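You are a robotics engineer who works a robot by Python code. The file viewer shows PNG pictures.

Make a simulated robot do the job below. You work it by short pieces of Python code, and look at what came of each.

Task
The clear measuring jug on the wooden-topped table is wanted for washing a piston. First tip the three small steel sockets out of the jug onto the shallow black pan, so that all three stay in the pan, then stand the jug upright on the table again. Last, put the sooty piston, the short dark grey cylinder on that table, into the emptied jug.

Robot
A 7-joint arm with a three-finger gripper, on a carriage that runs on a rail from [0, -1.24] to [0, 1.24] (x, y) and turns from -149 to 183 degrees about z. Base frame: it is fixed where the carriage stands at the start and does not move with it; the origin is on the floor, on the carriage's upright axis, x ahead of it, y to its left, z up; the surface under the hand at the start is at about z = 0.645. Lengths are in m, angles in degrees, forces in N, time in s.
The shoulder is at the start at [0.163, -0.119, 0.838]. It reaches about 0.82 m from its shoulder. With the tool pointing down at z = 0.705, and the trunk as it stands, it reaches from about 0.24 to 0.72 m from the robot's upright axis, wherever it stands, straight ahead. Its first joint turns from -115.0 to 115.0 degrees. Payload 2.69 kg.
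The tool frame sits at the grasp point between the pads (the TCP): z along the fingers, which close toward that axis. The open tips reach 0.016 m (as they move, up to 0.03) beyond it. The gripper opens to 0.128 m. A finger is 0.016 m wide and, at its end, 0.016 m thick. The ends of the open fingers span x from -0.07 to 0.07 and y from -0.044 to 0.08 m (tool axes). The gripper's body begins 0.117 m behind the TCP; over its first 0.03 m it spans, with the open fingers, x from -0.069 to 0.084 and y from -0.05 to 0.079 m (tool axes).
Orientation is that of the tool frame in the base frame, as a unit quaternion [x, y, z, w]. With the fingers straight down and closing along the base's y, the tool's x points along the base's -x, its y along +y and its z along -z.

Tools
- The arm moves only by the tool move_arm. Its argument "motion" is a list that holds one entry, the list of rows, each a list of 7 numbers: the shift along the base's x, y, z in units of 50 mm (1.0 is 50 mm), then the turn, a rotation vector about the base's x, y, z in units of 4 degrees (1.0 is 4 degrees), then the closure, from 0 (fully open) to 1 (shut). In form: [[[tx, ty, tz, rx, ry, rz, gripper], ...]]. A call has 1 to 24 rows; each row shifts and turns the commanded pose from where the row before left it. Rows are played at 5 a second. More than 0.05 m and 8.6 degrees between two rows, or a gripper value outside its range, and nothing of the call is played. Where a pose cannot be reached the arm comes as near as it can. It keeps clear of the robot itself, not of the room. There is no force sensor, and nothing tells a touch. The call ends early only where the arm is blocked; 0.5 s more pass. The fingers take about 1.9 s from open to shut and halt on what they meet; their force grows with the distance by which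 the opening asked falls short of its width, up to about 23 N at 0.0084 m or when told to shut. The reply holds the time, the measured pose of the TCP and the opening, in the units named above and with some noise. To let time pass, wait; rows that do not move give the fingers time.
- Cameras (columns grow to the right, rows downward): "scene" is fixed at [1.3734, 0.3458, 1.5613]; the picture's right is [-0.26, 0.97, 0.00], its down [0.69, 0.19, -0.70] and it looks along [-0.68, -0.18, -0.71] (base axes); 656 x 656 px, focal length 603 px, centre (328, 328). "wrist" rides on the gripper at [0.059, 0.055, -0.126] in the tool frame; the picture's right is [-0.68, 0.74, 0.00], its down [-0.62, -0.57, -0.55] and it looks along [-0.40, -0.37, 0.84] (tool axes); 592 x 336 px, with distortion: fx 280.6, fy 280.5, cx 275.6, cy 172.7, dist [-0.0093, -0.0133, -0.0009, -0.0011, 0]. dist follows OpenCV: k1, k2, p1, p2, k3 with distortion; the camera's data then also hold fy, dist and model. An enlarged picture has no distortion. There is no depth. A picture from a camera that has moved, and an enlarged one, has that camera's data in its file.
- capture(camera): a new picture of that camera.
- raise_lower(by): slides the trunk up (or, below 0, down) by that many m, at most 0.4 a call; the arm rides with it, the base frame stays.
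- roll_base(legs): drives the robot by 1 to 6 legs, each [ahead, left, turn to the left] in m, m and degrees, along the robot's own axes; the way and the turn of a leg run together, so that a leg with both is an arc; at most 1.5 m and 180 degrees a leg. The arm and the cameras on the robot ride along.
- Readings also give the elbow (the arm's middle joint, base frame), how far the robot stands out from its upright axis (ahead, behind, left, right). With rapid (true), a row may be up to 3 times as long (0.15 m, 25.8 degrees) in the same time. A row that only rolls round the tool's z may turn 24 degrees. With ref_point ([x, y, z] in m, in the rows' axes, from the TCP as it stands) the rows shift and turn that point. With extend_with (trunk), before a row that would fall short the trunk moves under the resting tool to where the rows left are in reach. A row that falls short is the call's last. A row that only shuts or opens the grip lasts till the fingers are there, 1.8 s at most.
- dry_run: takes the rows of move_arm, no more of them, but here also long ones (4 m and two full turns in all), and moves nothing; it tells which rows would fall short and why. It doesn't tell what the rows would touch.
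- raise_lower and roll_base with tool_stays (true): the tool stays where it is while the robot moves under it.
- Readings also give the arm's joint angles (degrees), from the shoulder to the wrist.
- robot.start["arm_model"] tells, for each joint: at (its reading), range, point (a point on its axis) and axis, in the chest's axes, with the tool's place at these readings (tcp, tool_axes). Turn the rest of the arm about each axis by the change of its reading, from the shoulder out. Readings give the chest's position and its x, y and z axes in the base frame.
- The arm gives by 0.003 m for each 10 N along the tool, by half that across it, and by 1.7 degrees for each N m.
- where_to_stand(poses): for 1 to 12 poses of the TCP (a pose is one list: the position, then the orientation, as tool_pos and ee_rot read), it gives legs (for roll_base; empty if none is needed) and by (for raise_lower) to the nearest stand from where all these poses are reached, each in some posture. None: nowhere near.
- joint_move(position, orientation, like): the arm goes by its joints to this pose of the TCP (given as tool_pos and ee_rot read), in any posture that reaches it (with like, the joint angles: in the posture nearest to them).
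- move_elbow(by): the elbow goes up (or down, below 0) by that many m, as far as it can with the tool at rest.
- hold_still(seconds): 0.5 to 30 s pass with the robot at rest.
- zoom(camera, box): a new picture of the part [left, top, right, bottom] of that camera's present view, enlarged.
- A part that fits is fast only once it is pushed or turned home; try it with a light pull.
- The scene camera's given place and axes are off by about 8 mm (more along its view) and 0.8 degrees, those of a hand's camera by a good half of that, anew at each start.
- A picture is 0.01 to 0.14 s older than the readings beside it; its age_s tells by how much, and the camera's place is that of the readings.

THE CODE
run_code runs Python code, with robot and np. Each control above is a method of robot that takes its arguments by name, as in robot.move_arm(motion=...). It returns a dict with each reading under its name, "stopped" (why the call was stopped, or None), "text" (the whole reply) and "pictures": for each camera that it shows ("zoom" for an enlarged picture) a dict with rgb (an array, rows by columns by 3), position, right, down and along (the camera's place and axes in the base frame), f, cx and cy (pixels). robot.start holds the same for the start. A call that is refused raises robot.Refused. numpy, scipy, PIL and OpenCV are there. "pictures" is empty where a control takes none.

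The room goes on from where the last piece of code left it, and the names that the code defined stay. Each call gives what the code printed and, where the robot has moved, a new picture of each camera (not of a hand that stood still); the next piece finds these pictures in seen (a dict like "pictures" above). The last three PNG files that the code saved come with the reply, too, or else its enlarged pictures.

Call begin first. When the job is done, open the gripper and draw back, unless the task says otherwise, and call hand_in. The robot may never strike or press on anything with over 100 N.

Request:
begin()

```text
The code runs in /workdir/runs/start0.
t: 0.0
tool_pos: [0.3682, -0.1037, 0.9402]
ee_rot: [0.0, 1.0, 0.0, 0.0]
gripper_width: 0.128
joint angles: [49.2, -53.5, -10.5, 91.0, -43.0, 123.5, -38.7]
elbow: [0.1447, -0.1205, 1.145]
trunk travel left (down, up): [-0.475, 0.515]
robot x, y, heading: [-0.0008, -0.0011, 0.1]
stands out: [0.449, 0.218, 1.45, 1.45]
chest position: [-0.0008, 0.001, 0.8571]
chest axes: [[1.0, 0.0, 0.0], [0.0, 1.0, 0.0], [0.0, 0.0, 1.0]]
at 0 s; pictures: scene, wrist
```

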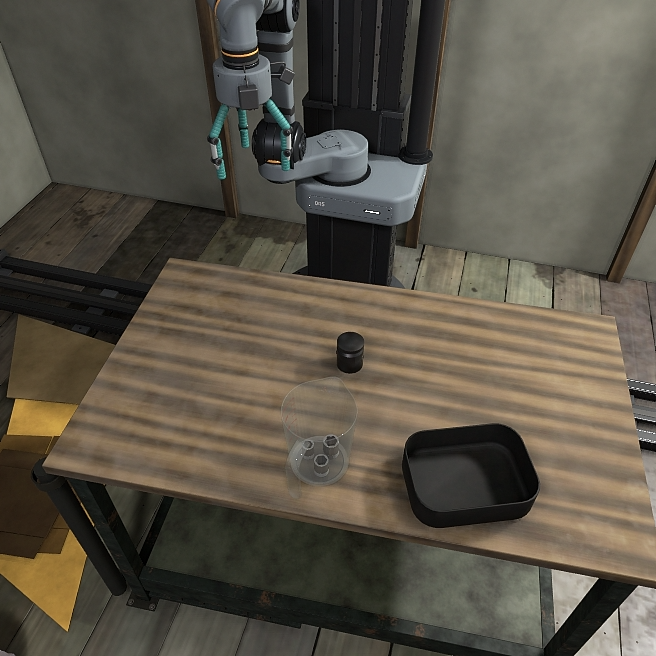

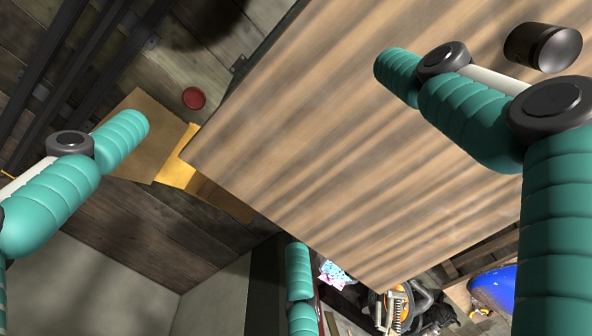

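```python
import numpy as np, json
from PIL import Image
s=robot.start
for k,v in s.items():
    if k not in('pictures',): print(k, v)
for c,p in s['pictures'].items():
    print(c,{k:v for k,v in p.items() if k!='rgb'})
r=robot.zoom(camera='scene',box=[265,365,385,495])
print({k:v for k,v in r['pictures']['zoom'].items() if k!='rgb'}, r['pictures']['zoom']['rgb'].shape)
Image.fromarray(r['pictures']['zoom']['rgb']).save('a.png')
r=robot.zoom(camera='scene',box=[295,300,405,410])
Image.fromarray(r['pictures']['zoom']['rgb']).save('b.png')
r=robot.zoom(camera='scene',box=[170,20,330,200])
Image.fromarray(r['pictures']['zoom']['rgb']).save('c.png')
```

```text
stopped None
text t: 0.0
tool_pos: [0.3682, -0.1037, 0.9402]
ee_rot: [0.0, 1.0, 0.0, 0.0]
gripper_width: 0.128
joint angles: [49.2, -53.5, -10.5, 91.0, -43.0, 123.5, -38.7]
elbow: [0.1447, -0.1205, 1.145]
trunk travel left (down, up): [-0.475, 0.515]
robot x, y, heading: [-0.0008, -0.0011, 0.1]
stands out: [0.449, 0.218, 1.45, 1.45]
chest position: [-0.0008, 0.001, 0.8571]
chest axes: [[1.0, 0.0, 0.0], [0.0, 1.0, 0.0], [0.0, 0.0, 1.0]]
t 0.0
tool_pos [0.3682, -0.1037, 0.9402]
ee_rot [0.0, 1.0, 0.0, 0.0]
gripper_width 0.128
joint angles [49.2, -53.5, -10.5, 91.0, -43.0, 123.5, -38.7]
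elbow [0.1447, -0.1205, 1.145]
trunk travel left (down, up) [-0.475, 0.515]
robot x, y, heading [-0.0008, -0.0011, 0.1]
stands out [0.449, 0.218, 1.45, 1.45]
chest position [-0.0008, 0.001, 0.8571]
chest axes [[1.0, 0.0, 0.0], [0.0, 1.0, 0.0], [0.0, 0.0, 1.0]]
arm_model {'at': [49.23, -53.49, -10.45, 91.0, -42.98, 123.55, -38.72], 'range': [[-112.0, 112.0], [-135.0, 135.0], [-18.0, 155.0], [2.0, 147.0], [-164.0, 164.0], [-164.0, 164.0], [-172.0, 172.0]], 'point': [[0.06, 0.0, -0.1], [0.1625, -0.1189, -0.02], [0.1625, -0.1189, 0.0], [0.145, -0.1202, 0.2888], [0.2126, -0.1152, 0.3357], [0.3685, -0.1036, 0.3617], [0.3685, -0.1036, 0.2917]], 'axis': [[0.0, 0.0, -1.0], [0.0, 0.0, -1.0], [-0.0742, 0.9972, 0.0], [-0.0742, 0.9972, 0.0], [0.9837, 0.0732, 0.1642], [0.5417, 0.6756, -0.5002], [0.0, 0.0, -1.0]], 'slides': [False, False, False, False, False, False, False], 'tcp': [0.3685, -0.1036, 0.0817], 'tool_axes': [[-1.0, 0.0, 0.0], [0.0, 1.0, 0.0], [0.0, 0.0, -1.0]]}
scene {'position': array([1.3734, 0.3458, 1.5613]), 'right': array([-0.2608,  0.9654,  0.    ]), 'down': array([ 0.6879,  0.1858, -0.7016]), 'along': array([-0.6773, -0.1829, -0.7126]), 'f': 603.2, 'cx': 328.0, 'cy': 328.0, 'age_s': 0.048}
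wrist {'position': array([ 0.3089, -0.0477,  1.0659]), 'right': array([ 0.6764,  0.7366, -0.0009]), 'down': array([ 0.6159, -0.5649,  0.5492]), 'along': array([ 0.404 , -0.372 , -0.8357]), 'f': 280.6, 'cx': 275.6, 'cy': 172.7, 'fy': 280.5, 'dist': array([-0.0093, -0.0133, -0.0009, -0.0011,  0.    ]), 'model': 'radial', 'age_s': 0.051}
{'position': array([1.3734, 0.3458, 1.5613]), 'right': array([-0.2608,  0.9654,  0.    ]), 'down': array([ 0.6879,  0.1858, -0.7016]), 'along': array([-0.6773, -0.1829, -0.7126]), 'f': 3043.8, 'cx': 343.1, 'cy': -186.7, 'age_s': 0.048} (656, 656, 3)
at 0 s; pictures: a.png, b.png, c.png
```

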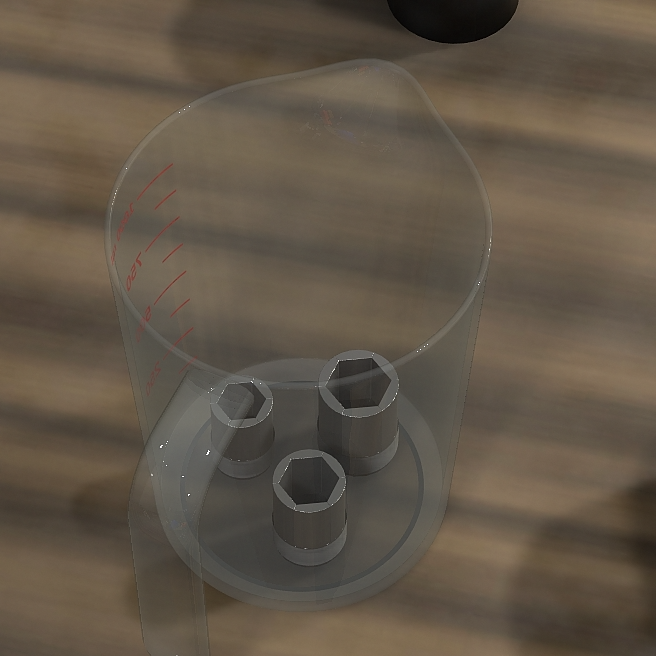

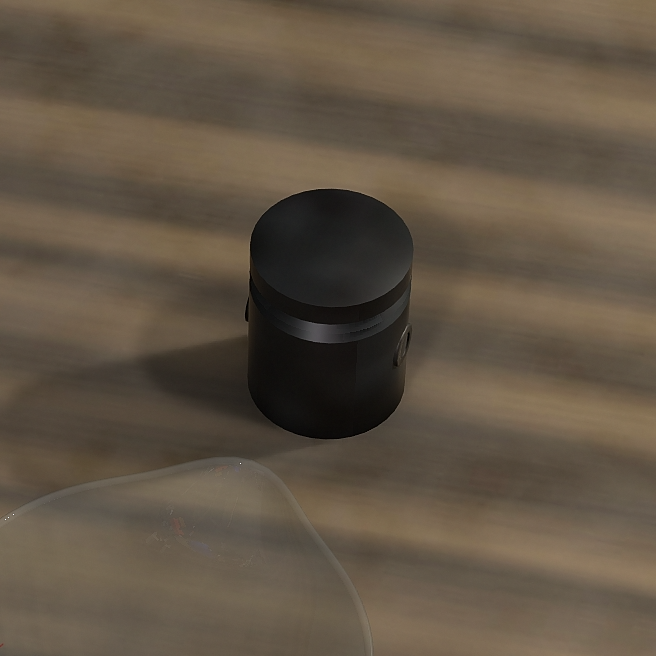

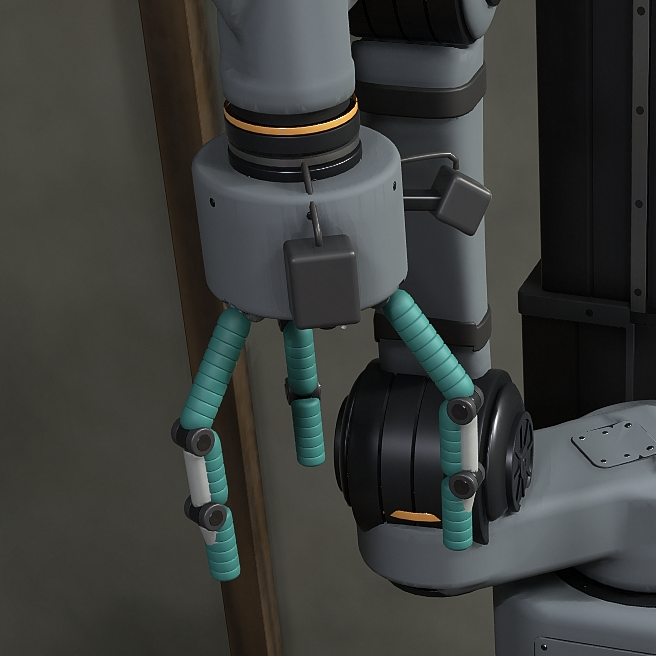

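```python
import cv2
from scipy.spatial.transform import Rotation as Rot
def ray(p,u,v):
    if 'dist' in p and p.get('dist') is not None:
        K=np.array([[p['f'],0,p['cx']],[0,p.get('fy',p['f']),p['cy']],[0,0,1]])
        x,y=cv2.undistortPoints(np.array([[[u,v]]],float),K,np.array(p['dist'])).ravel()
    else:
        x=(u-p['cx'])/p['f'];y=(v-p['cy'])/p['f']
    d=np.array(p['along'])+x*np.array(p['right'])+y*np.array(p['down'])
    return np.array(p['position']),d/np.linalg.norm(d)
def onz(p,u,v,z):
    o,d=ray(p,u,v);return o+d*(z-o[2])/d[2]
def proj(p,X):
    X=np.atleast_2d(X)-np.array(p['position'])
    c=np.stack([X@p['right'],X@p['down'],X@p['along']],1)
    if 'dist' in p and p.get('dist') is not None:
        K=np.array([[p['f'],0,p['cx']],[0,p.get('fy',p['f']),p['cy']],[0,0,1]])
        return cv2.projectPoints(c,np.zeros(3),np.zeros(3),K,np.array(p['dist']))[0].reshape(-1,2)
    return c[:,:2]/c[:,2:]*p['f']+[p['cx'],p['cy']]
def zoom(cam,box,name=None):
    p=robot.zoom(camera=cam,box=box)['pictures']['zoom']
    if name: Image.fromarray(p['rgb']).save(name)
    return p
np.set_printoptions(precision=4,suppress=True)
S0=s['pictures']['scene']
for n,(u,v) in dict(tl=(169,258),tr=(614,317),bl=(44,467),br=(655,577),jugb=(319,459),pis=(350,362),pan=(470,487)).items():
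    print(n,onz(S0,u,v,0.645))
Zj=zoom('scene',[250,365,390,505],'a.png')
Zp=zoom('scene',[390,395,550,555],'b.png')
Zh=zoom('scene',[270,425,350,505],'c.png')
```

```text
tl [ 0.3741 -0.3204  0.645 ]
tr [0.3082 0.7012 0.645 ]
bl [ 0.9584 -0.2774  0.645 ]
br [0.8845 0.7272 0.645 ]
jugb [0.8183 0.1795 0.645 ]
pis [0.5839 0.1786 0.645 ]
pan [0.8044 0.4411 0.645 ]
at 0 s; pictures: a.png, b.png, c.png
```

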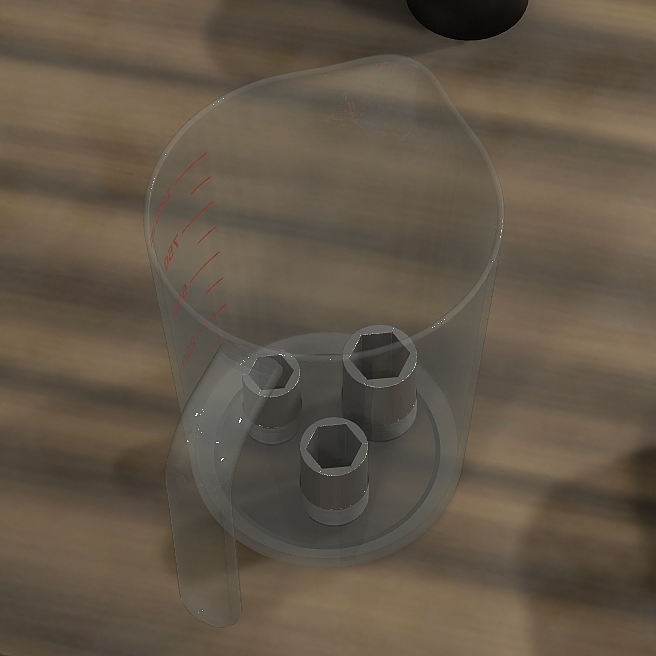

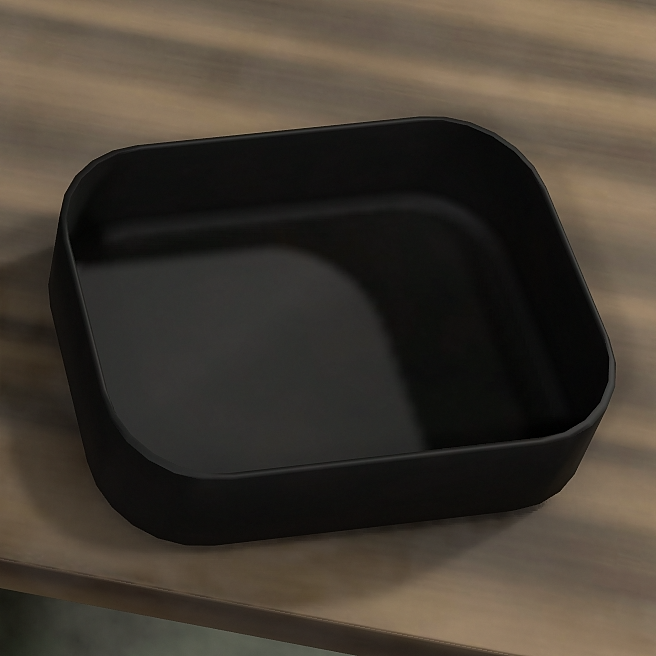

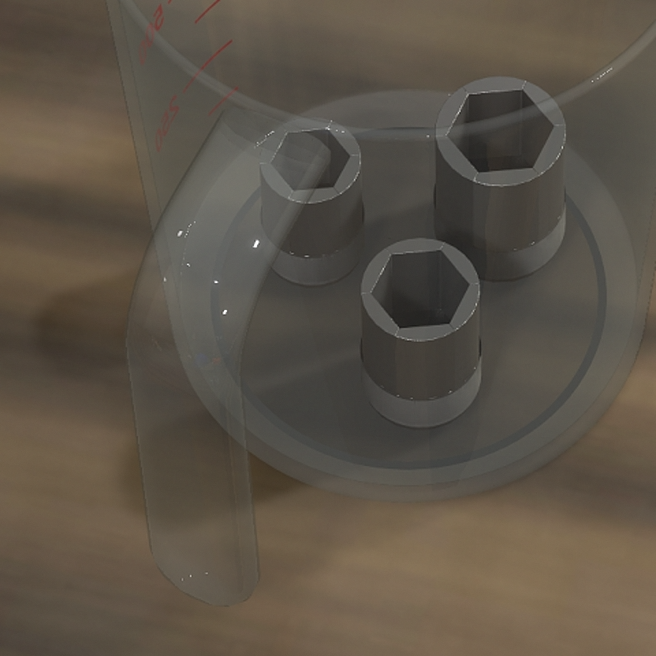

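```python
from scipy.optimize import least_squares
def fitcirc(P):
    P=np.array(P)[:,:2]
    f=lambda a:np.hypot(P[:,0]-a[0],P[:,1]-a[1])-a[2]
    r=least_squares(f,[*P.mean(0),0.05]);return r.x,np.abs(r.fun).max()
bot=[(186,445),(462,450),(322,567),(320,333),(420,530),(225,535)]
print('bot',fitcirc([onz(Zj,*q,0.647) for q in bot]))
rim=[(145,222),(503,215),(325,359),(218,101),(437,320),(210,322),(490,270),(165,150),(490,160)]
for z in (0.75,0.76,0.77,0.78,0.79,0.80):
    print(z,fitcirc([onz(Zj,*q,z) for q in rim]), 'spout',onz(Zj,400,56,z))
pr=[(58,225),(75,178),(120,149),(430,117),(490,130),(535,172),(614,360),(603,410),(555,442),(200,478),(140,455),(103,400)]
for z in (0.69,0.70):
    print(z,np.array([onz(Zp,*q,z) for q in pr]))
print([onz(Zp,*q,0.645) for q in [(200,546),(510,509),(130,525)]])
Zs=zoom('scene',[320,320,380,380],'a.png')
```

```text
bot (array([0.8219, 0.1804, 0.0509]), np.float64(0.0009946513926837666))
0.75 (array([0.7895, 0.1731, 0.0632]), np.float64(0.001249742816342568)) spout [0.7149 0.1813 0.75  ]
0.76 (array([0.7967, 0.1752, 0.0624]), np.float64(0.0012343386154155048)) spout [0.723  0.1833 0.76  ]
0.77 (array([0.8039, 0.1773, 0.0616]), np.float64(0.0012189344145350361)) spout [0.7311 0.1854 0.77  ]
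0.78 (array([0.811 , 0.1795, 0.0609]), np.float64(0.0012035302138483223)) spout [0.7392 0.1874 0.78  ]
0.79 (array([0.8182, 0.1816, 0.0601]), np.float64(0.0011881260126043527)) spout [0.7473 0.1894 0.79  ]
0.8 (array([0.8254, 0.1837, 0.0593]), np.float64(0.0011727218117433477)) spout [0.7554 0.1914 0.8   ]
0.69 [[0.7908 0.3218 0.69  ]
 [0.7662 0.3247 0.69  ]
 [0.7468 0.3406 0.69  ]
 [0.6959 0.466  0.69  ]
 [0.6961 0.4911 0.69  ]
 [0.7129 0.5106 0.69  ]
 [0.7953 0.5446 0.69  ]
 [0.8188 0.541  0.69  ]
 [0.8376 0.5235 0.69  ]
 [0.8881 0.3937 0.69  ]
 [0.8846 0.3702 0.69  ]
 [0.8652 0.3528 0.69  ]]
0.7 [[0.7975 0.3221 0.7   ]
 [0.7732 0.3249 0.7   ]
 [0.754  0.3406 0.7   ]
 [0.7037 0.4646 0.7   ]
 [0.7038 0.4895 0.7   ]
 [0.7205 0.5087 0.7   ]
 [0.8019 0.5423 0.7   ]
 [0.8251 0.5388 0.7   ]
 [0.8437 0.5215 0.7   ]
 [0.8937 0.3932 0.7   ]
 [0.8902 0.37   0.7   ]
 [0.871  0.3527 0.7   ]]
[array([0.8918, 0.4001, 0.645 ]), array([0.8443, 0.5166, 0.645 ]), array([0.8902, 0.3723, 0.645 ])]
at 0 s; pictures: a.png
```

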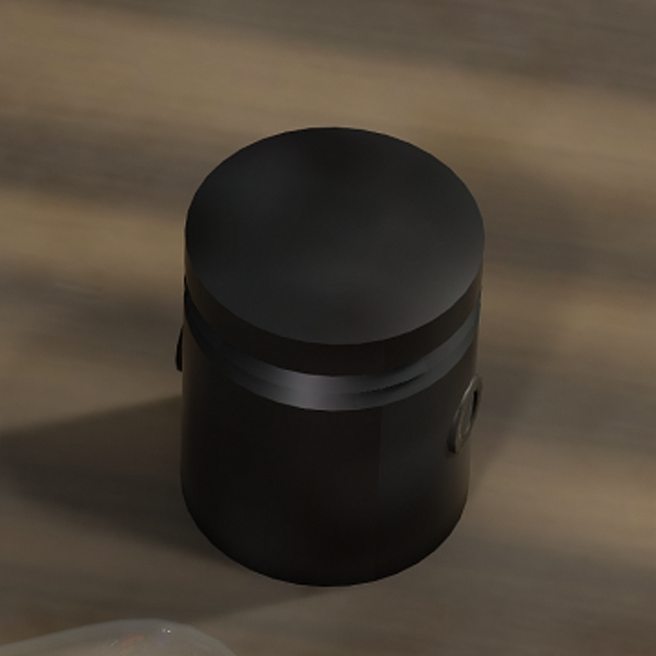

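```python
AM=s['arm_model']
st=dict(s); G=0.0
def upd(r):
    global st
    if 'tool_pos' in r: st=r
    if r.get('stopped'): print('STOPPED',r['stopped'])
    return r
def P(): return np.array(st['tool_pos'])
def R(): return Rot.from_quat(st['ee_rot'])
def show(): print('t',st['t'],'pos',P(),'z',R().as_matrix()[:,2],'y',R().as_matrix()[:,1],'w',st['gripper_width'],'q',st['joint angles'],'chest',st['chest position'],'elbow',st['elbow'])
def rows_to(p0,R0,p1,R1,g,v=0.03,w=6.0,n=None):
    d=np.array(p1)-p0; rv=(R1*R0.inv()).as_rotvec(degrees=True)
    if n is None: n=max(1,int(np.ceil(max(np.linalg.norm(d)/v,np.linalg.norm(rv)/w))))
    return [[*(d/n/0.05),*(rv/n/4),g] for _ in range(n)]
def play(rows,**kw):
    for i in range(0,len(rows),24):
        r=upd(robot.move_arm(motion=[[list(map(float,x)) for x in rows[i:i+24]]],**kw))
        if r.get('stopped'): print(r['text']);break
    return r
def goto(p,Rr=None,g=None,v=0.03,w=6.0,**kw):
    global G
    if g is not None: G=g
    if Rr is None: Rr=R()
    r=play(rows_to(P(),R(),p,Rr,G,v,w),**kw)
    e=np.linalg.norm(P()-p); a=(R()*Rr.inv()).magnitude()*57.3
    if e>0.003 or a>1: print('off by',e,a)
    return r
def grip(g):
    global G
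    G=g; return play([[0,0,0,0,0,0,g]])
def frame(z,y):
    z=np.array(z,float);z/=np.linalg.norm(z);y=np.array(y,float);y-=z*(y@z);y/=np.linalg.norm(y)
    return Rot.from_matrix(np.stack([np.cross(y,z),y,z],1))
r=upd(robot.raise_lower(by=0.10));show()
r=upd(robot.roll_base(legs=[[0,0.2,0]]));show();print(r['text'])
```

```text
t 1.7 pos [ 0.3685 -0.1035  1.0382] z [ 0.  0. -1.] y [0. 1. 0.] w 0.128 q [49.3, -53.6, -10.3, 90.4, -43.4, 124.3, -39.1] chest [0.0004, -0.0002, 0.9555] elbow [0.1462, -0.1202, 1.2443]
t 3.6 pos [0.3662 0.0931 1.0395] z [ 0.  0. -1.] y [0.008 1.    0.   ] w 0.128 q [49.3, -53.6, -10.3, 90.3, -43.5, 124.4, -39.2] chest [-0.0001, 0.1989, 0.9542] elbow [0.1437, 0.0784, 1.2451]
t: 3.6
tool_pos: [0.3662, 0.0931, 1.0395]
ee_rot: [0.004, 1.0, 0.0, 0.0]
gripper_width: 0.128
joint angles: [49.3, -53.6, -10.3, 90.3, -43.5, 124.4, -39.2]
elbow: [0.1437, 0.0784, 1.2451]
trunk travel left (down, up): [-0.573, 0.417]
robot x, y, heading: [0.0038, 0.2015, -0.4]
stands out: [0.449, 0.218, 1.252, 1.65]
chest position: [-0.0001, 0.1989, 0.9542]
chest axes: [[1.0, -0.0063, -0.0001], [0.0063, 1.0, -0.0002], [0.0001, 0.0002, 1.0]]
at 4 s; pictures: scene, wrist
```

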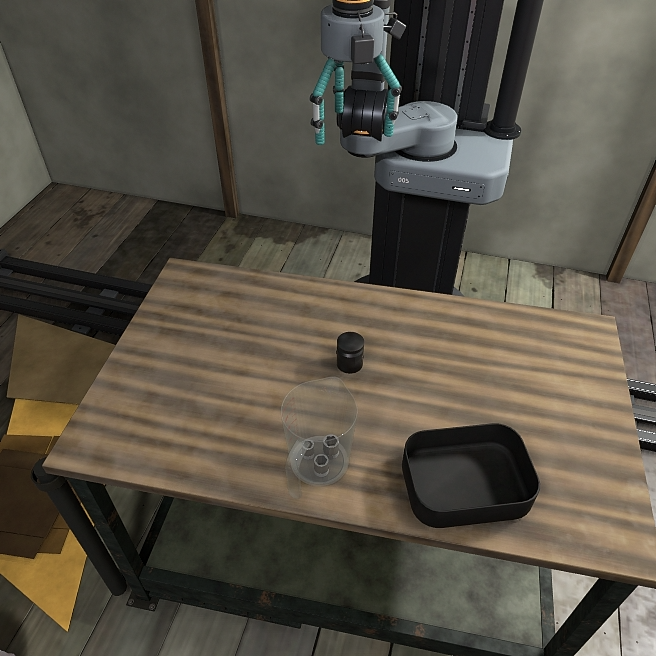

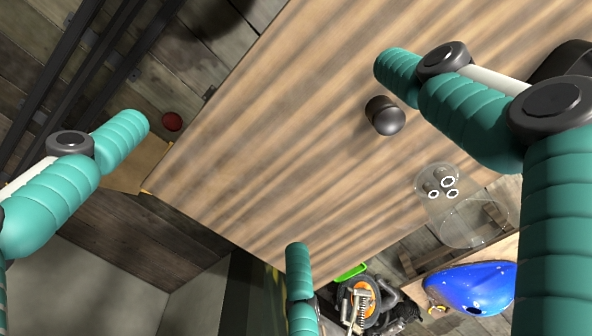

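```python
W=[]  # wrist views
W.append((dict(st),seen['wrist']))
Rv=frame(S0['down'],S0['right'])
goto([0.72,0.17,0.98],Rv);show()
def zat(X,half,name=None,cam='scene',p=None):
    p=p or S0
    u,v=proj(p,X)[0]
    H,Wd=p['rgb'].shape[:2]
    u=min(max(u,half),Wd-half);v=min(max(v,half),H-half)
    return zoom(cam,[int(u-half),int(v-half),int(u-half)+2*half,int(v-half)+2*half],name)
GZ=[]
for g,n in ((0,'a.png'),(0.58,'b.png'),(1,'c.png')):
    grip(g); show()
    GZ.append((dict(st),zat(P()-0.06*R().as_matrix()[:,2],85,n)))
```

```text
t 6.9 pos [0.7208 0.1703 0.9801] z [ 0.6883  0.1833 -0.7019] y [-0.2577  0.9662 -0.0004] w 0.128 q [44.7, -49.8, 19.0, 89.2, 7.7, 32.1, -29.6] chest [-0.0001, 0.1992, 0.9542] elbow [0.2988, 0.099, 1.2154]
t 7.2 pos [0.7208 0.1708 0.9799] z [ 0.6883  0.1833 -0.7019] y [-0.2577  0.9662 -0.0004] w 0.128 q [44.7, -49.9, 19.1, 89.2, 7.8, 32.0, -29.7] chest [-0.0002, 0.1993, 0.9542] elbow [0.2978, 0.0968, 1.217]
t 8.6 pos [0.7208 0.1707 0.9799] z [ 0.6883  0.1833 -0.7019] y [-0.2577  0.9662 -0.0004] w 0.053 q [44.7, -49.9, 19.1, 89.2, 7.8, 32.0, -29.7] chest [-0.0002, 0.1993, 0.9542] elbow [0.2949, 0.098, 1.2133]
t 9.8 pos [0.7208 0.1707 0.9799] z [ 0.6898  0.1854 -0.6998] y [-0.2586  0.966   0.0011] w 0.0021 q [44.7, -49.9, 19.1, 89.2, 7.8, 32.0, -29.7] chest [-0.0002, 0.1993, 0.9542] elbow [0.2949, 0.098, 1.2133]
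at 10 s; pictures: scene, wrist, a.png, b.png, c.png
```

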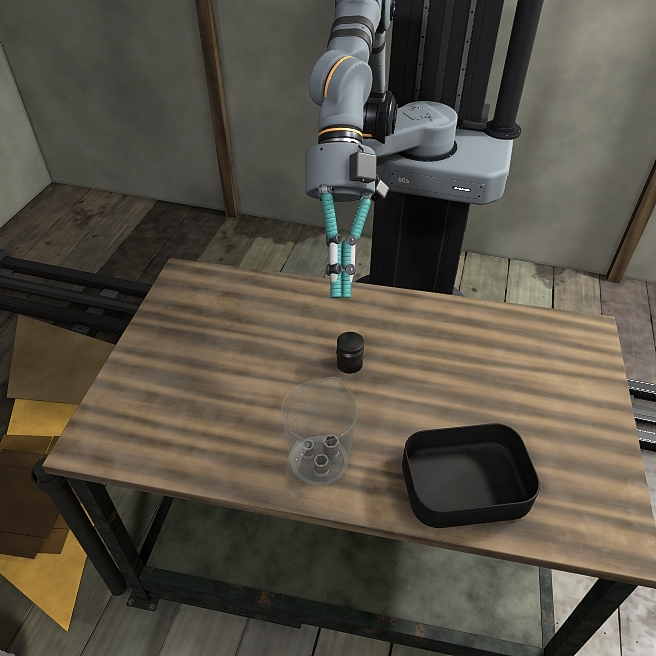

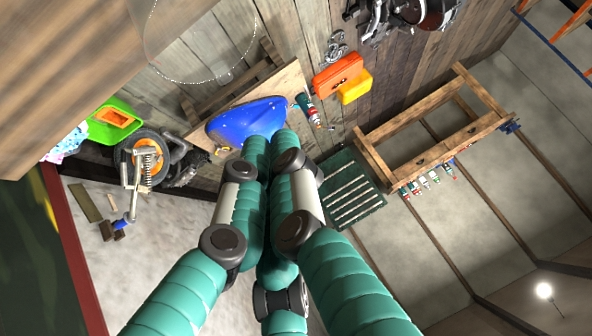

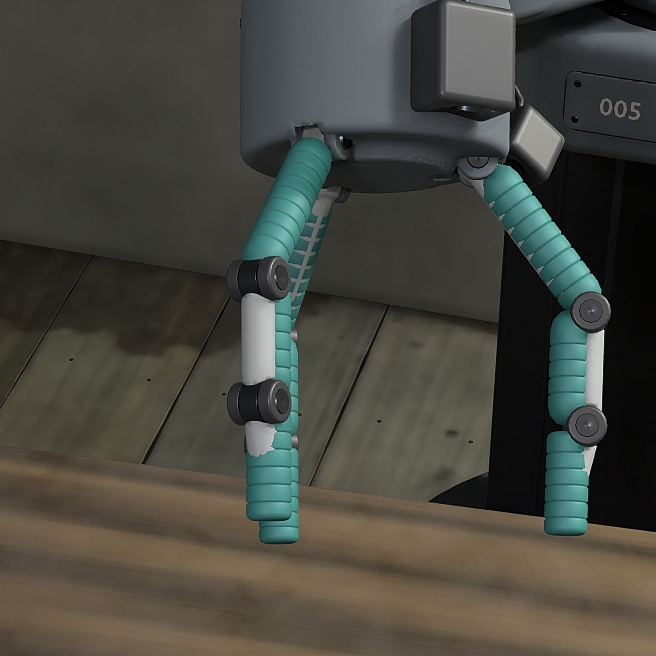

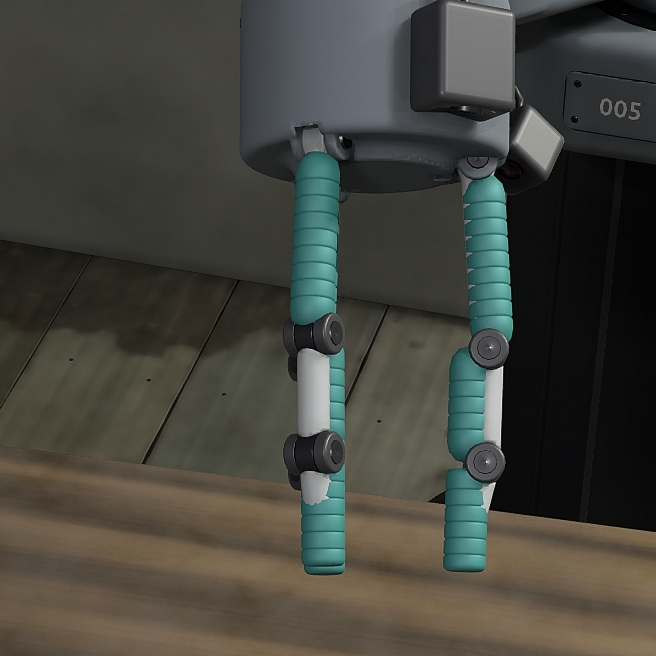

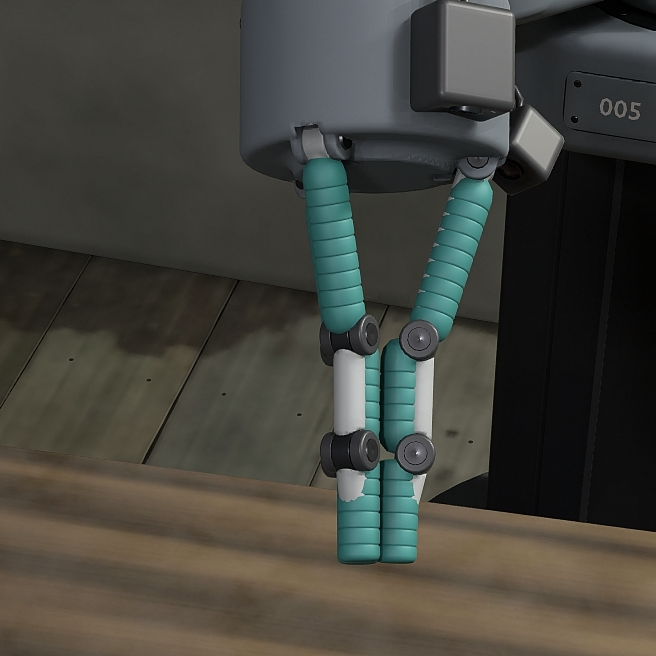

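```python
def down(yaw):  # tool pointing down, tool y at azimuth yaw
    return frame([0,0,-1],[np.cos(np.radians(yaw)),np.sin(np.radians(yaw)),0])
PIS=np.array([0.584,0.179,0.675]); JUG=np.array([0.822,0.181,0.68])
def wz(X,rad):
    p=robot.capture(camera='wrist')['pictures']['wrist']
    u,v=proj(p,X)[0]; d=(np.array(X)-p['position'])@p['along']
    if d<0.05 or not(0<u<592 and 0<v<336): return None
    h=int(min(160,max(25,rad/d*280*1.25)))
    u=int(min(max(u,h),592-h));v=int(min(max(v,h),336-h))
    return zoom('wrist',[u-h,v-h,u+h,v+h])
def tile(ps,name,cols=3,sz=500):
    ims=[cv2.resize(p['rgb'] if isinstance(p,dict) else p,(sz,sz),interpolation=cv2.INTER_AREA) if p is not None else np.zeros((sz,sz,3),np.uint8) for p in ps]
    while len(ims)%cols: ims.append(np.zeros((sz,sz,3),np.uint8))
    Image.fromarray(np.vstack([np.hstack(ims[i:i+cols]) for i in range(0,len(ims),cols)])).save(name)
V=[]
def view():
    upd(robot.hold_still(seconds=0.6))
    d=dict(st=dict(st),pis=wz(PIS,0.045),jug=wz(JUG+[0,0,0.05],0.11),soc=wz(JUG-[0,0,0.01],0.055),full=robot.capture(camera='wrist')['pictures']['wrist'],sc=zat(P()-0.03*R().as_matrix()[:,2],60))
    V.append(d);show();return d
G=0
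for p,yaw in (([0.50,0.20,0.88],135),([0.68,0.20,0.90],135),([0.68,0.32,0.90],90),([0.66,0.06,0.90],190),([0.62,0.26,0.88],20),([0.64,0.10,0.88],270)):
    if yaw==270: goto([0.63,0.18,0.9],down(145))
    goto(p,down(yaw),w=8);view()
tile([v['pis'] for v in V],'a.png');tile([v['jug'] for v in V],'b.png');tile([v['sc'] for v in V],'c.png')
print(V[0]['pis']['rgb'].shape)
```

```text
t 12.7 pos [0.5009 0.2001 0.8824] z [-0.0011 -0.0026 -1.    ] y [-0.7075  0.7068 -0.0011] w 0.1276 q [39.2, -57.3, 15.1, 98.8, -22.3, 78.2, -49.4] chest [-0.0002, 0.1993, 0.9545] elbow [0.2806, 0.1335, 1.2283]
off by 0.004965883607174104 0.0282273767497523
t 15.0 pos [0.6767 0.1983 0.8972] z [ 0.0026 -0.0011 -1.    ] y [-0.7075  0.7068 -0.0026] w 0.1276 q [11.7, -15.9, 47.8, 37.1, -39.1, 116.8, -80.4] chest [-0.0002, 0.1993, 0.9545] elbow [0.4508, 0.1823, 1.122]
t 18.9 pos [0.6804 0.3207 0.8994] z [ 0.01    0.006  -0.9999] y [-0.002  1.     0.006] w 0.1276 q [-15.9, 5.9, 56.1, 19.3, -47.5, 131.1, -38.2] chest [-0.0002, 0.1993, 0.9543] elbow [0.4631, 0.2847, 1.0904]
off by 0.0034655446902326684 0.6012331429547838
t 22.6 pos [0.6614 0.0629 0.9021] z [ 0.0064 -0.008  -0.9999] y [-0.9849 -0.1733 -0.0049] w 0.1276 q [24.3, -16.1, 46.9, 38.2, -39.1, 116.0, -147.3] chest [-0.0002, 0.1993, 0.9547] elbow [0.4333, 0.0982, 1.1275]
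t 28.1 pos [0.6204 0.2585 0.8789] z [ 0.  0. -1.] y [0.939  0.3438 0.    ] w 0.1276 q [31.9, -50.8, 41.1, 55.1, -31.2, 100.8, 57.3] chest [-0.0002, 0.1993, 0.9539] elbow [0.3974, 0.1837, 1.1522]
off by 0.02422271661065291 37.45283286930021
t 36.2 pos [0.6365 0.1235 0.8859] z [ 0.0025  0.0013 -1.    ] y [-0.6081 -0.7939 -0.0025] w 0.1276 q [36.9, -39.7, 41.6, 52.9, -32.2, 103.0, -172.2] chest [-0.0001, 0.1997, 0.9577] elbow [0.4019, 0.1144, 1.1492]
(335, 592, 3)
at 36 s; pictures: scene, wrist, a.png, b.png, c.png
```

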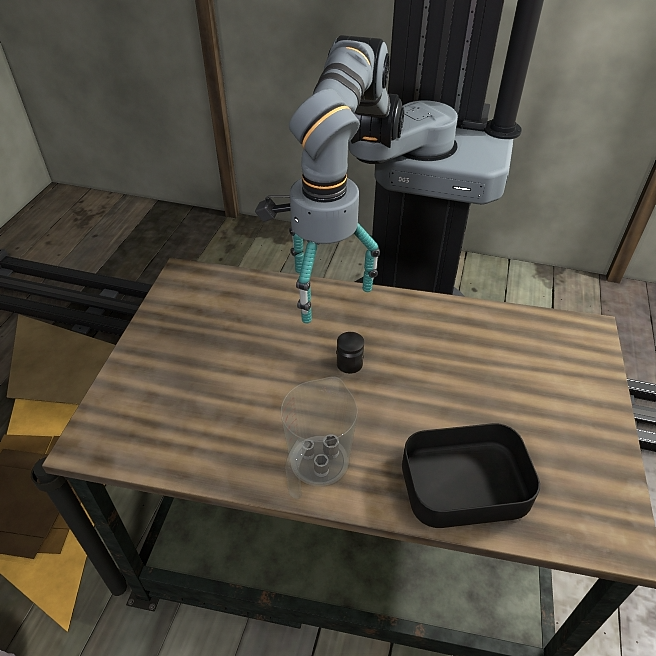

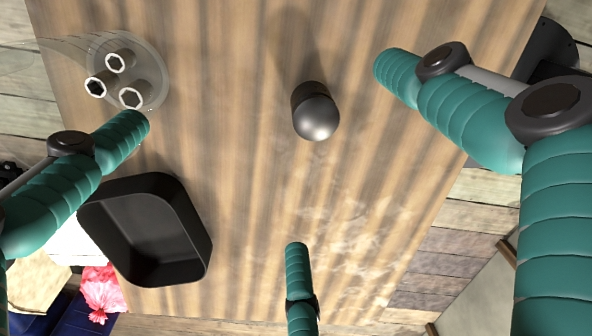

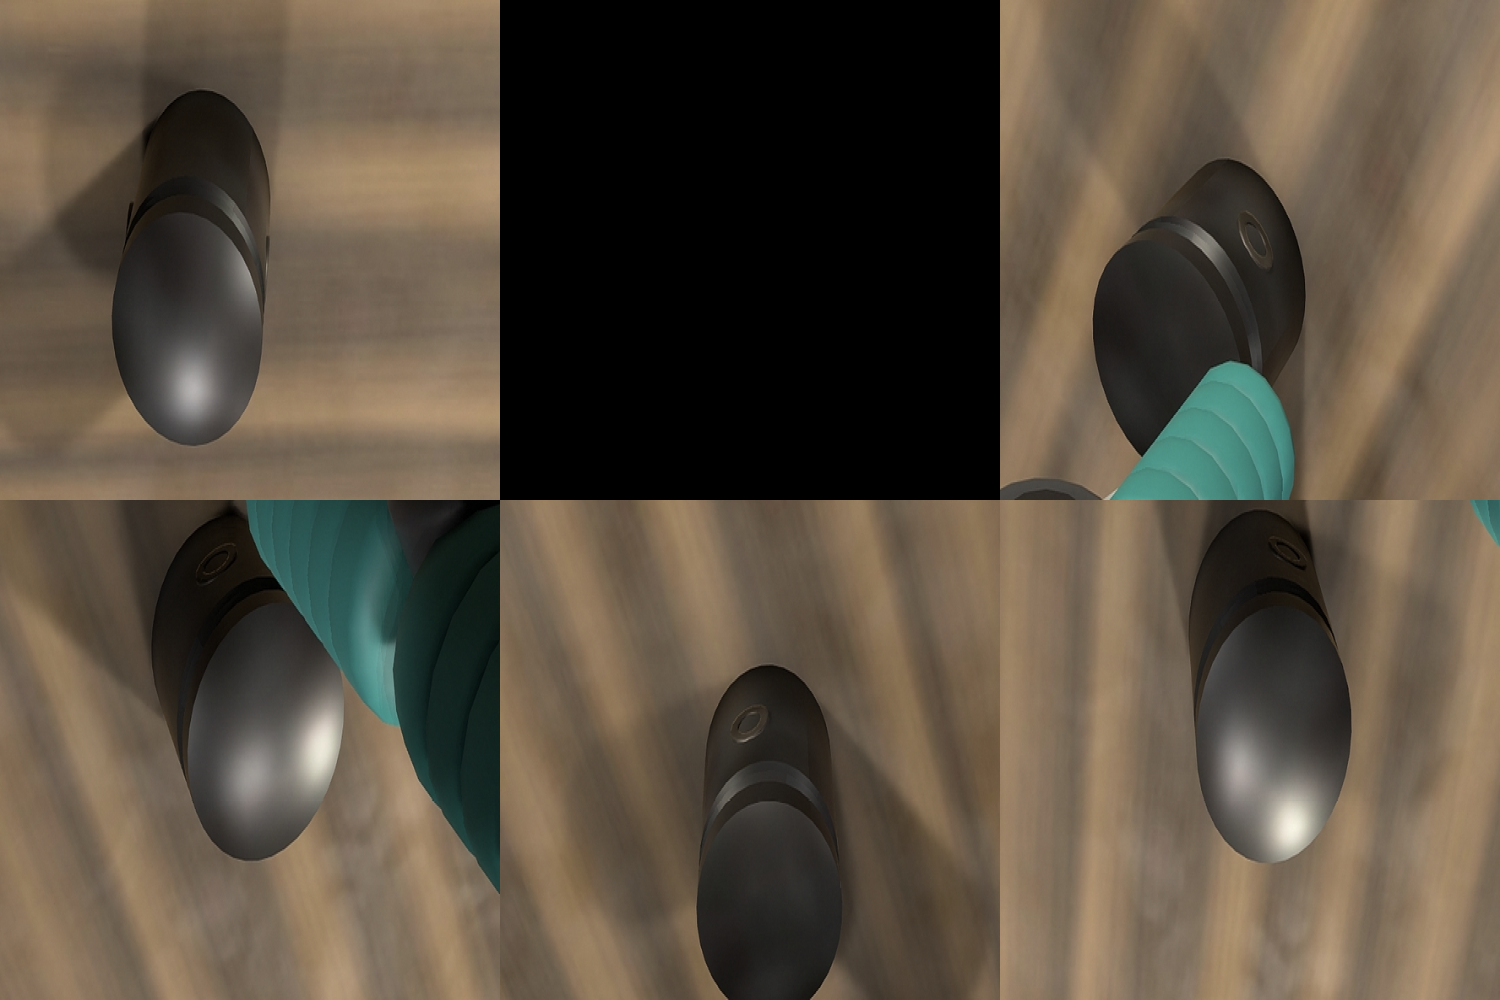

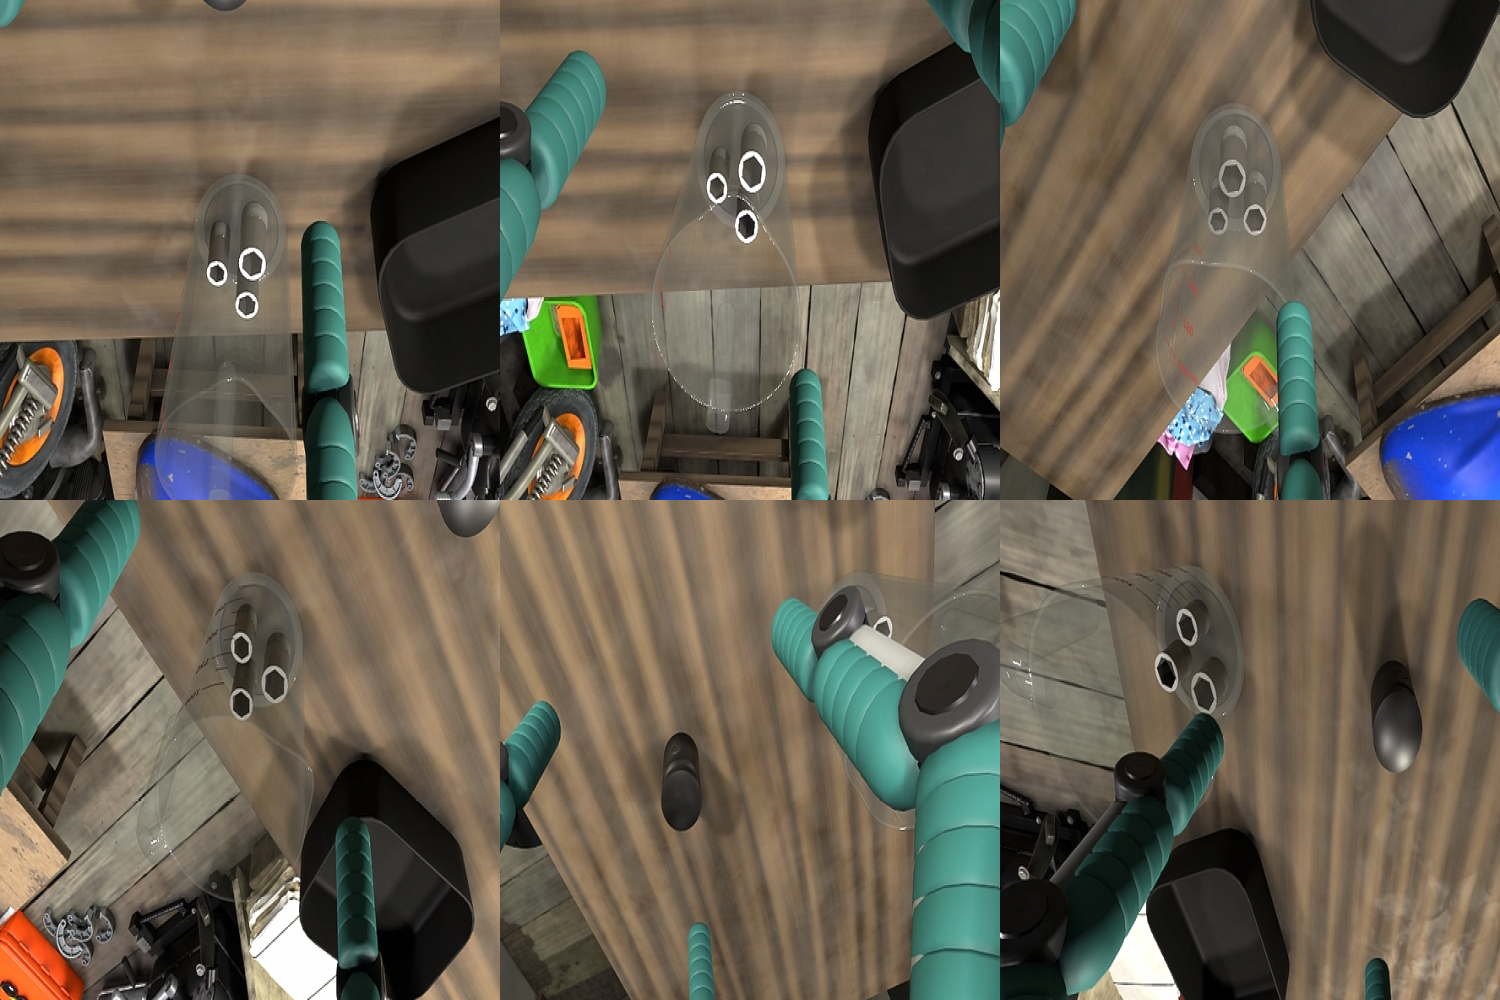

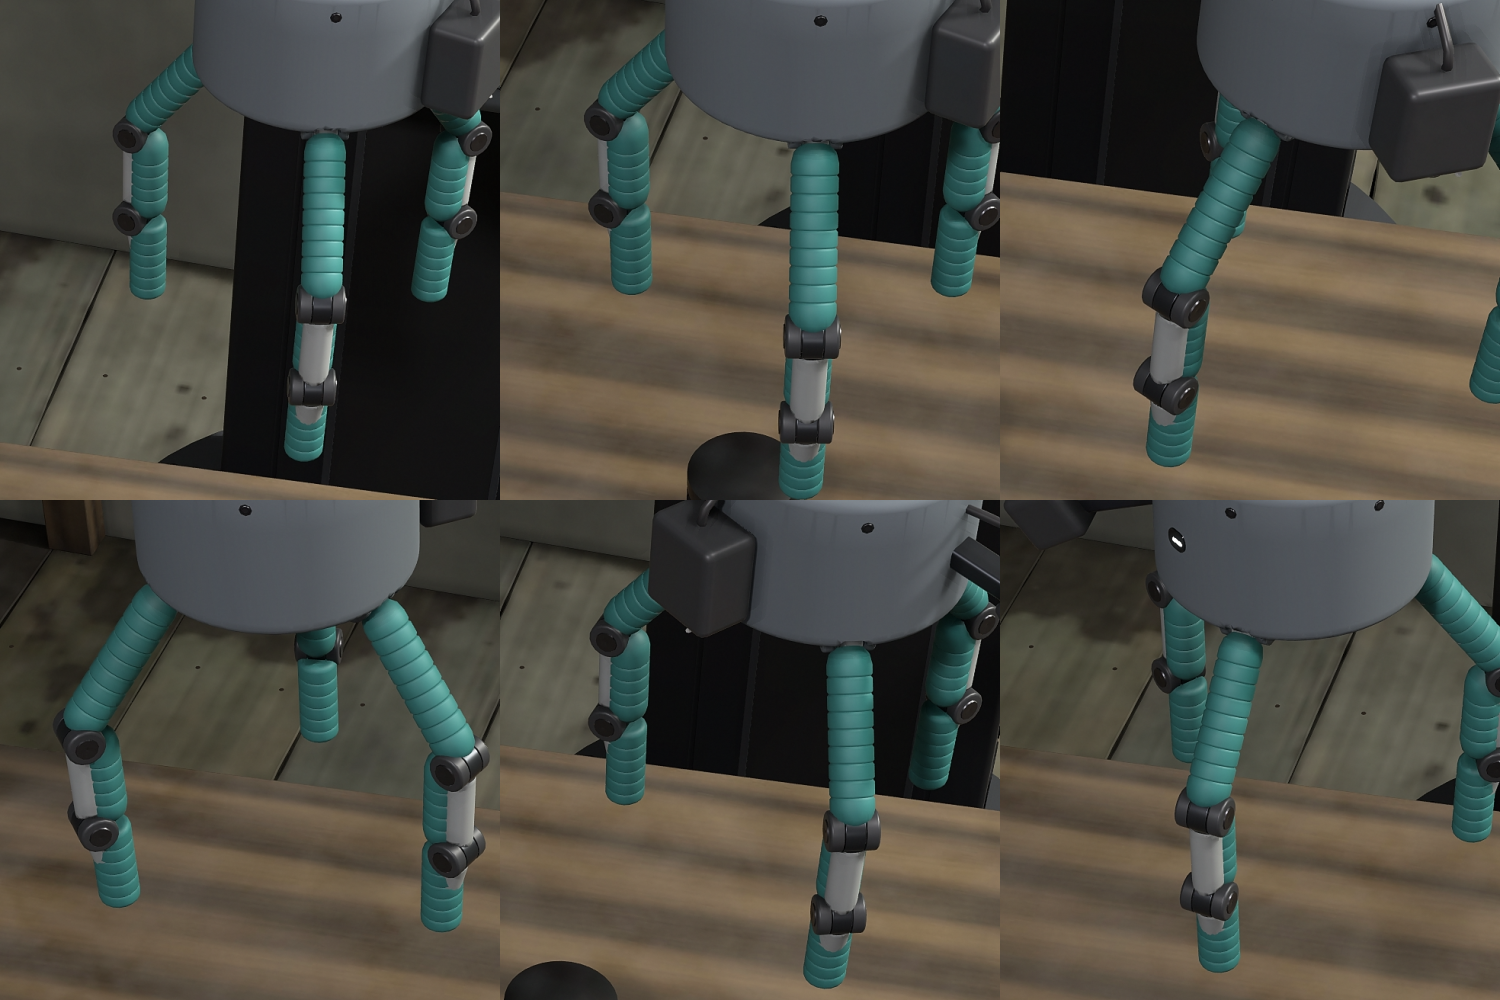

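```python
def T2(p,u,v,sz=500):
    h,w=p['rgb'].shape[:2]; return ((u+.5)*w/sz-.5,(v+.5)*h/sz-.5)
def corr(p,c):
    q=dict(p); M=np.stack([p['right'],p['down'],p['along']],1)
    U,_,Vt=np.linalg.svd(M);M=U@Vt
    q['position']=np.array(p['position'])+M@c[:3]
    M2=M@Rot.from_rotvec(c[3:]).as_matrix()
    q['right'],q['down'],q['along']=M2.T
    return q
soc={0:[(217,273),(252.5,264),(247,305)],1:[(217,188),(252,172),(246,226)],2:[(217,221),(232,177),(255,219)],3:[(241.5,147),(275,183),(241.5,203.5)],5:[(187,126),(204,192),(166.5,172)]}
ptop={0:[(187,212),(193,445),(112,318),(262,335)],2:[(93,325)],3:[(251,360),(343,220),(189,245)],4:[(269,301),(197,410),(341,410)],5:[(270,362),(351,222),(196,240),(279,106)]}
pbot={0:[(201,90)],2:[(225,158),(305,295)],3:[(152,150)],4:[(268,165)],5:[(259,10),(189,125)]}
kn={0:[(127,135),(127,219),(477,139),(463,221)],1:[(100,120),(103,212),(487,214)],2:[(191,307),(181,399)],3:[(87,247),(97,333),(447,274),(443,361)],4:[(106,140),(102,225),(484,122),(466,209)],5:[(219,316),(225,403)]}
KO=[(V[i]['st'],V[i]['sc'],T2(V[i]['sc'],*q)) for i in kn for q in kn[i]]+[(GZ[0][0],GZ[0][1],q) for q in [(591,312),(587,425),(276,275),(277,403)]]
def kpt(stt,k,a):
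    f,sg,lv=a
    x=Rot.from_euler('z',120*f,degrees=True).apply([sg*k[0],k[1],k[2+lv]])
    return np.array(stt['tool_pos'])+Rot.from_quat(stt['ee_rot']).apply(x)
k0=np.array([0.011,0.08,-0.024,-0.067])
AS=[]
for stt,p,q in KO:
    best=[]
    for f in range(3):
        for lv in (0,1):
            c=[(np.linalg.norm(kpt(stt,k0,(f,sg,lv))-p['position']),sg) for sg in (1,-1)]
            sg=min(c)[1]
            best.append((np.linalg.norm(proj(p,kpt(stt,k0,(f,sg,lv)))[0]-q),(f,sg,lv)))
    AS.append(min(best)[1])
def rd(p,q,X):
    o,d=ray(p,*q); e=X-o; e=e-d*(e@d); return [e@p['right'],e@p['down']]
def cd(p,q,c,r):
    X=onz(p,*q,c[2]);return (np.hypot(*(X-c)[:2])-r)*0.8
def res(x,parts=False):
    cs,cw,k,S,pp=x[:6],x[6:12],x[12:16],x[16:25].reshape(3,3),x[25:30]
    a=[];b=[];c=[]
    for (stt,p,q),A in zip(KO,AS): a+=rd(corr(p,cs),q,kpt(stt,k,A))
    for i in soc:
        p=corr(V[i]['jug'],cw)
        for j in range(3): b+=rd(p,T2(p,*soc[i][j]),S[j])
    p=corr(Zh,cs)
    for j,q in enumerate([(310,162),(501,131),(421,289)]): b+=rd(p,q,S[j])
    for D,z in((ptop,pp[3]),(pbot,pp[2])):
        for i in D:
            p=corr(V[i]['pis'],cw)
            for q in D[i]: c.append(cd(p,T2(p,*q),np.array([pp[0],pp[1],z]),pp[4]))
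    p=corr(Zs,cs)
    for q in [(335,127),(185,236),(484,238),(335,344)]: c.append(cd(p,q,np.array([pp[0],pp[1],pp[3]]),pp[4]))
    c.append(cd(p,(328,586),pp[:3],pp[4]))
    if parts: return [np.array(v)*1000 for v in(a,b,c)]
    return np.r_[np.r_[a,b,c]/0.001,cs[:3]/0.01,cs[3:]/0.014,cw[:3]/0.005,cw[3:]/0.008]
x0=np.r_[np.zeros(12),k0,[.81,.16,.68,.8,.19,.68,.84,.19,.68],[.584,.179,.645,.70,.027]]
sol=least_squares(res,x0,loss='soft_l1',x_scale=0.01);x=sol.x
CS,CW=x[:6],x[6:12]
print('cs',CS,'cw',CW,'k',x[12:16]);print(x[16:25].reshape(3,3),x[25:30])
for v in res(x,True):print(np.round(v,1))
```

```text
cs [-0.0067 -0.0078  0.023  -0.0003 -0.0091 -0.0085] cw [ 0.0015 -0.0004  0.0067 -0.0009 -0.0021  0.0026] k [ 0.0075  0.0795 -0.0286 -0.0711]
[[0.8106 0.1434 0.6849]
 [0.7957 0.1802 0.6889]
 [0.8352 0.1744 0.6871]] [0.584  0.1602 0.6493 0.7132 0.026 ]
[ 0.2  0.1 -0.8 -0.1 -0.6 -0.2  0.2  0.5  1.   1.7  0.5  0.2  0.4  0.9
 -0.9  0.2 -1.7 -0.6 -0.8 -0.1 -0.2  1.  -0.7 -0.4  0.8  0.3  0.1 -0.
 -0.   0.  -0.5  0.   0.4 -0.8  1.  -0.4 -0.1 -0.4 -0.3 -0.8  0.7 -0.
  0.8  0.5 -0.  -0.7]
[-0.3  0.1 -0.3 -0.3 -0.2  0.1 -0.9 -0.1 -0.5 -0.3 -0.  -0.   0.6 -0.7
 -0.  -0.1 -0.4 -0.4  0.1  0.6 -0.   1.1  0.   1.   0.1  0.1  0.1  0.5
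  0.2  0.  -0.2 -0.1 -0.2  0.3 -0.3  0.3]
[ 0.2  0.1  0.   0.1  0.4 -0.1 -0.2 -0.  -0.1  0.2 -0.5  0.4 -0.2  0.3
 -0.3  0.1 -0.2 -0.3  0.  -0.1 -0.3  0.2 -0.2  0.5 -0.4  0.1  0.3]
at 36 s; pictures: none, as the robot has not moved
```

```python
full=V[5]['full']
WK=[((69,140),),((440,54),),((551,100),)]
WA=[]
for (q,) in WK:
    best=[]
    for f in range(3):
        for lv in (0,1):
            sg=min([(np.linalg.norm(kpt(V[5]['st'],k0,(f,sg,lv))-full['position']),sg) for sg in (1,-1)])[1]
            best.append((np.linalg.norm(proj(full,kpt(V[5]['st'],k0,(f,sg,lv)))[0]-q),(f,sg,lv)))
    print(min(best));WA.append(min(best)[1])
def res2(x):
    e=[]
    for (q,),A in zip(WK,WA): e+=rd(corr(full,x[6:12]),q,kpt(V[5]['st'],x[12:16],A))
    return np.r_[res(x),np.array(e)/0.0007,(x[14]+0.0255)/0.0005]
sol=least_squares(res2,x,loss='soft_l1',x_scale=0.01);x=sol.x
CS,CW=x[:6],x[6:12]
print('cs',CS,'cw',CW,'k',x[12:16]);print(x[16:25].reshape(3,3),x[25:30]);print(res2(x)[-7:])
for v in res(x,True):print(np.round(np.sqrt((v**2).mean()),2))
ZT=x[27]
Zjc=corr(Zj,CS)
print('bot',fitcirc([onz(Zjc,*q,ZT+0.002) for q in bot]))
for z in (0.785,0.79,0.795,0.80):
    print(z,fitcirc([onz(Zjc,*q,z) for q in rim]), 'spout',onz(Zjc,400,56,z))
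p=corr(V[1]['jug'],CW)
for z in (0.785,0.79,0.795,0.80):
    print(z,fitcirc([onz(p,*T2(p,*q),z) for q in [(152,305),(301,320),(222,411),(170,372),(283,382)]]),onz(p,*T2(p,233,195),z))
Zpc=corr(Zp,CS)
print(np.array([onz(Zpc,*q,0.698) for q in pr]))
print([onz(Zpc,*q,ZT) for q in [(200,546),(510,509),(130,525)]])
Sc=corr(S0,CS)
for n,(u,v) in dict(tl=(169,258),tr=(614,317),bl=(44,467),br=(655,577)).items(): print(n,onz(Sc,u,v,ZT))
```

```text
(np.float64(24.618243964984497), (2, -1, 0))
(np.float64(11.912976711065797), (0, 1, 0))
(np.float64(32.96124236907484), (0, 1, 1))
cs [-0.0066 -0.0038  0.0265  0.0017 -0.0091 -0.008 ] cw [ 0.0031 -0.001   0.0089  0.0008 -0.0059  0.0026] k [ 0.0077  0.0794 -0.0255 -0.0678]
[[0.8106 0.1433 0.6825]
 [0.7957 0.1801 0.6865]
 [0.8352 0.1743 0.6846]] [0.584  0.1603 0.647  0.7109 0.026 ]
[ 0.0444 -0.4063  0.3899  0.3362  0.0409  0.2587 -0.0977]
0.62
0.41
0.28
bot (array([0.8142, 0.1639, 0.05  ]), np.float64(0.0009416553790257409))
0.785 (array([0.8077, 0.1642, 0.0593]), np.float64(0.001144044701175885)) spout [0.7376 0.1711 0.785 ]
0.79 (array([0.8113, 0.1653, 0.0589]), np.float64(0.0011365190982232862)) spout [0.7416 0.1721 0.79  ]
0.795 (array([0.8149, 0.1664, 0.0585]), np.float64(0.0011289934952837949)) spout [0.7457 0.1732 0.795 ]
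0.8 (array([0.8185, 0.1675, 0.0581]), np.float64(0.0011214678921668622)) spout [0.7498 0.1743 0.8   ]
0.785 (array([0.8214, 0.1656, 0.0611]), np.float64(0.00029328792385487773)) [0.7491 0.1723 0.785 ]
0.79 (array([0.8166, 0.1663, 0.0598]), np.float64(0.00028694898118919454)) [0.7458 0.1728 0.79  ]
0.795 (array([0.8118, 0.167 , 0.0585]), np.float64(0.00028061003863096706)) [0.7426 0.1734 0.795 ]
0.8 (array([0.8071, 0.1677, 0.0571]), np.float64(0.00027427109594987953)) [0.7394 0.1739 0.8   ]
[[0.7868 0.3026 0.698 ]
 [0.7628 0.305  0.698 ]
 [0.7437 0.3203 0.698 ]
 [0.6928 0.4417 0.698 ]
 [0.6927 0.4662 0.698 ]
 [0.7088 0.4853 0.698 ]
 [0.7887 0.5194 0.698 ]
 [0.8116 0.5161 0.698 ]
 [0.8301 0.4993 0.698 ]
 [0.8807 0.3737 0.698 ]
 [0.8776 0.3508 0.698 ]
 [0.8589 0.3335 0.698 ]]
[array([0.8804, 0.3803, 0.647 ]), array([0.8324, 0.4939, 0.647 ]), array([0.8792, 0.3529, 0.647 ])]
tl [ 0.3793 -0.3338  0.647 ]
tr [0.304  0.6688 0.647 ]
bl [ 0.9533 -0.284   0.647 ]
br [0.8696 0.7008 0.647 ]
at 36 s; pictures: none, as the robot has not moved
```

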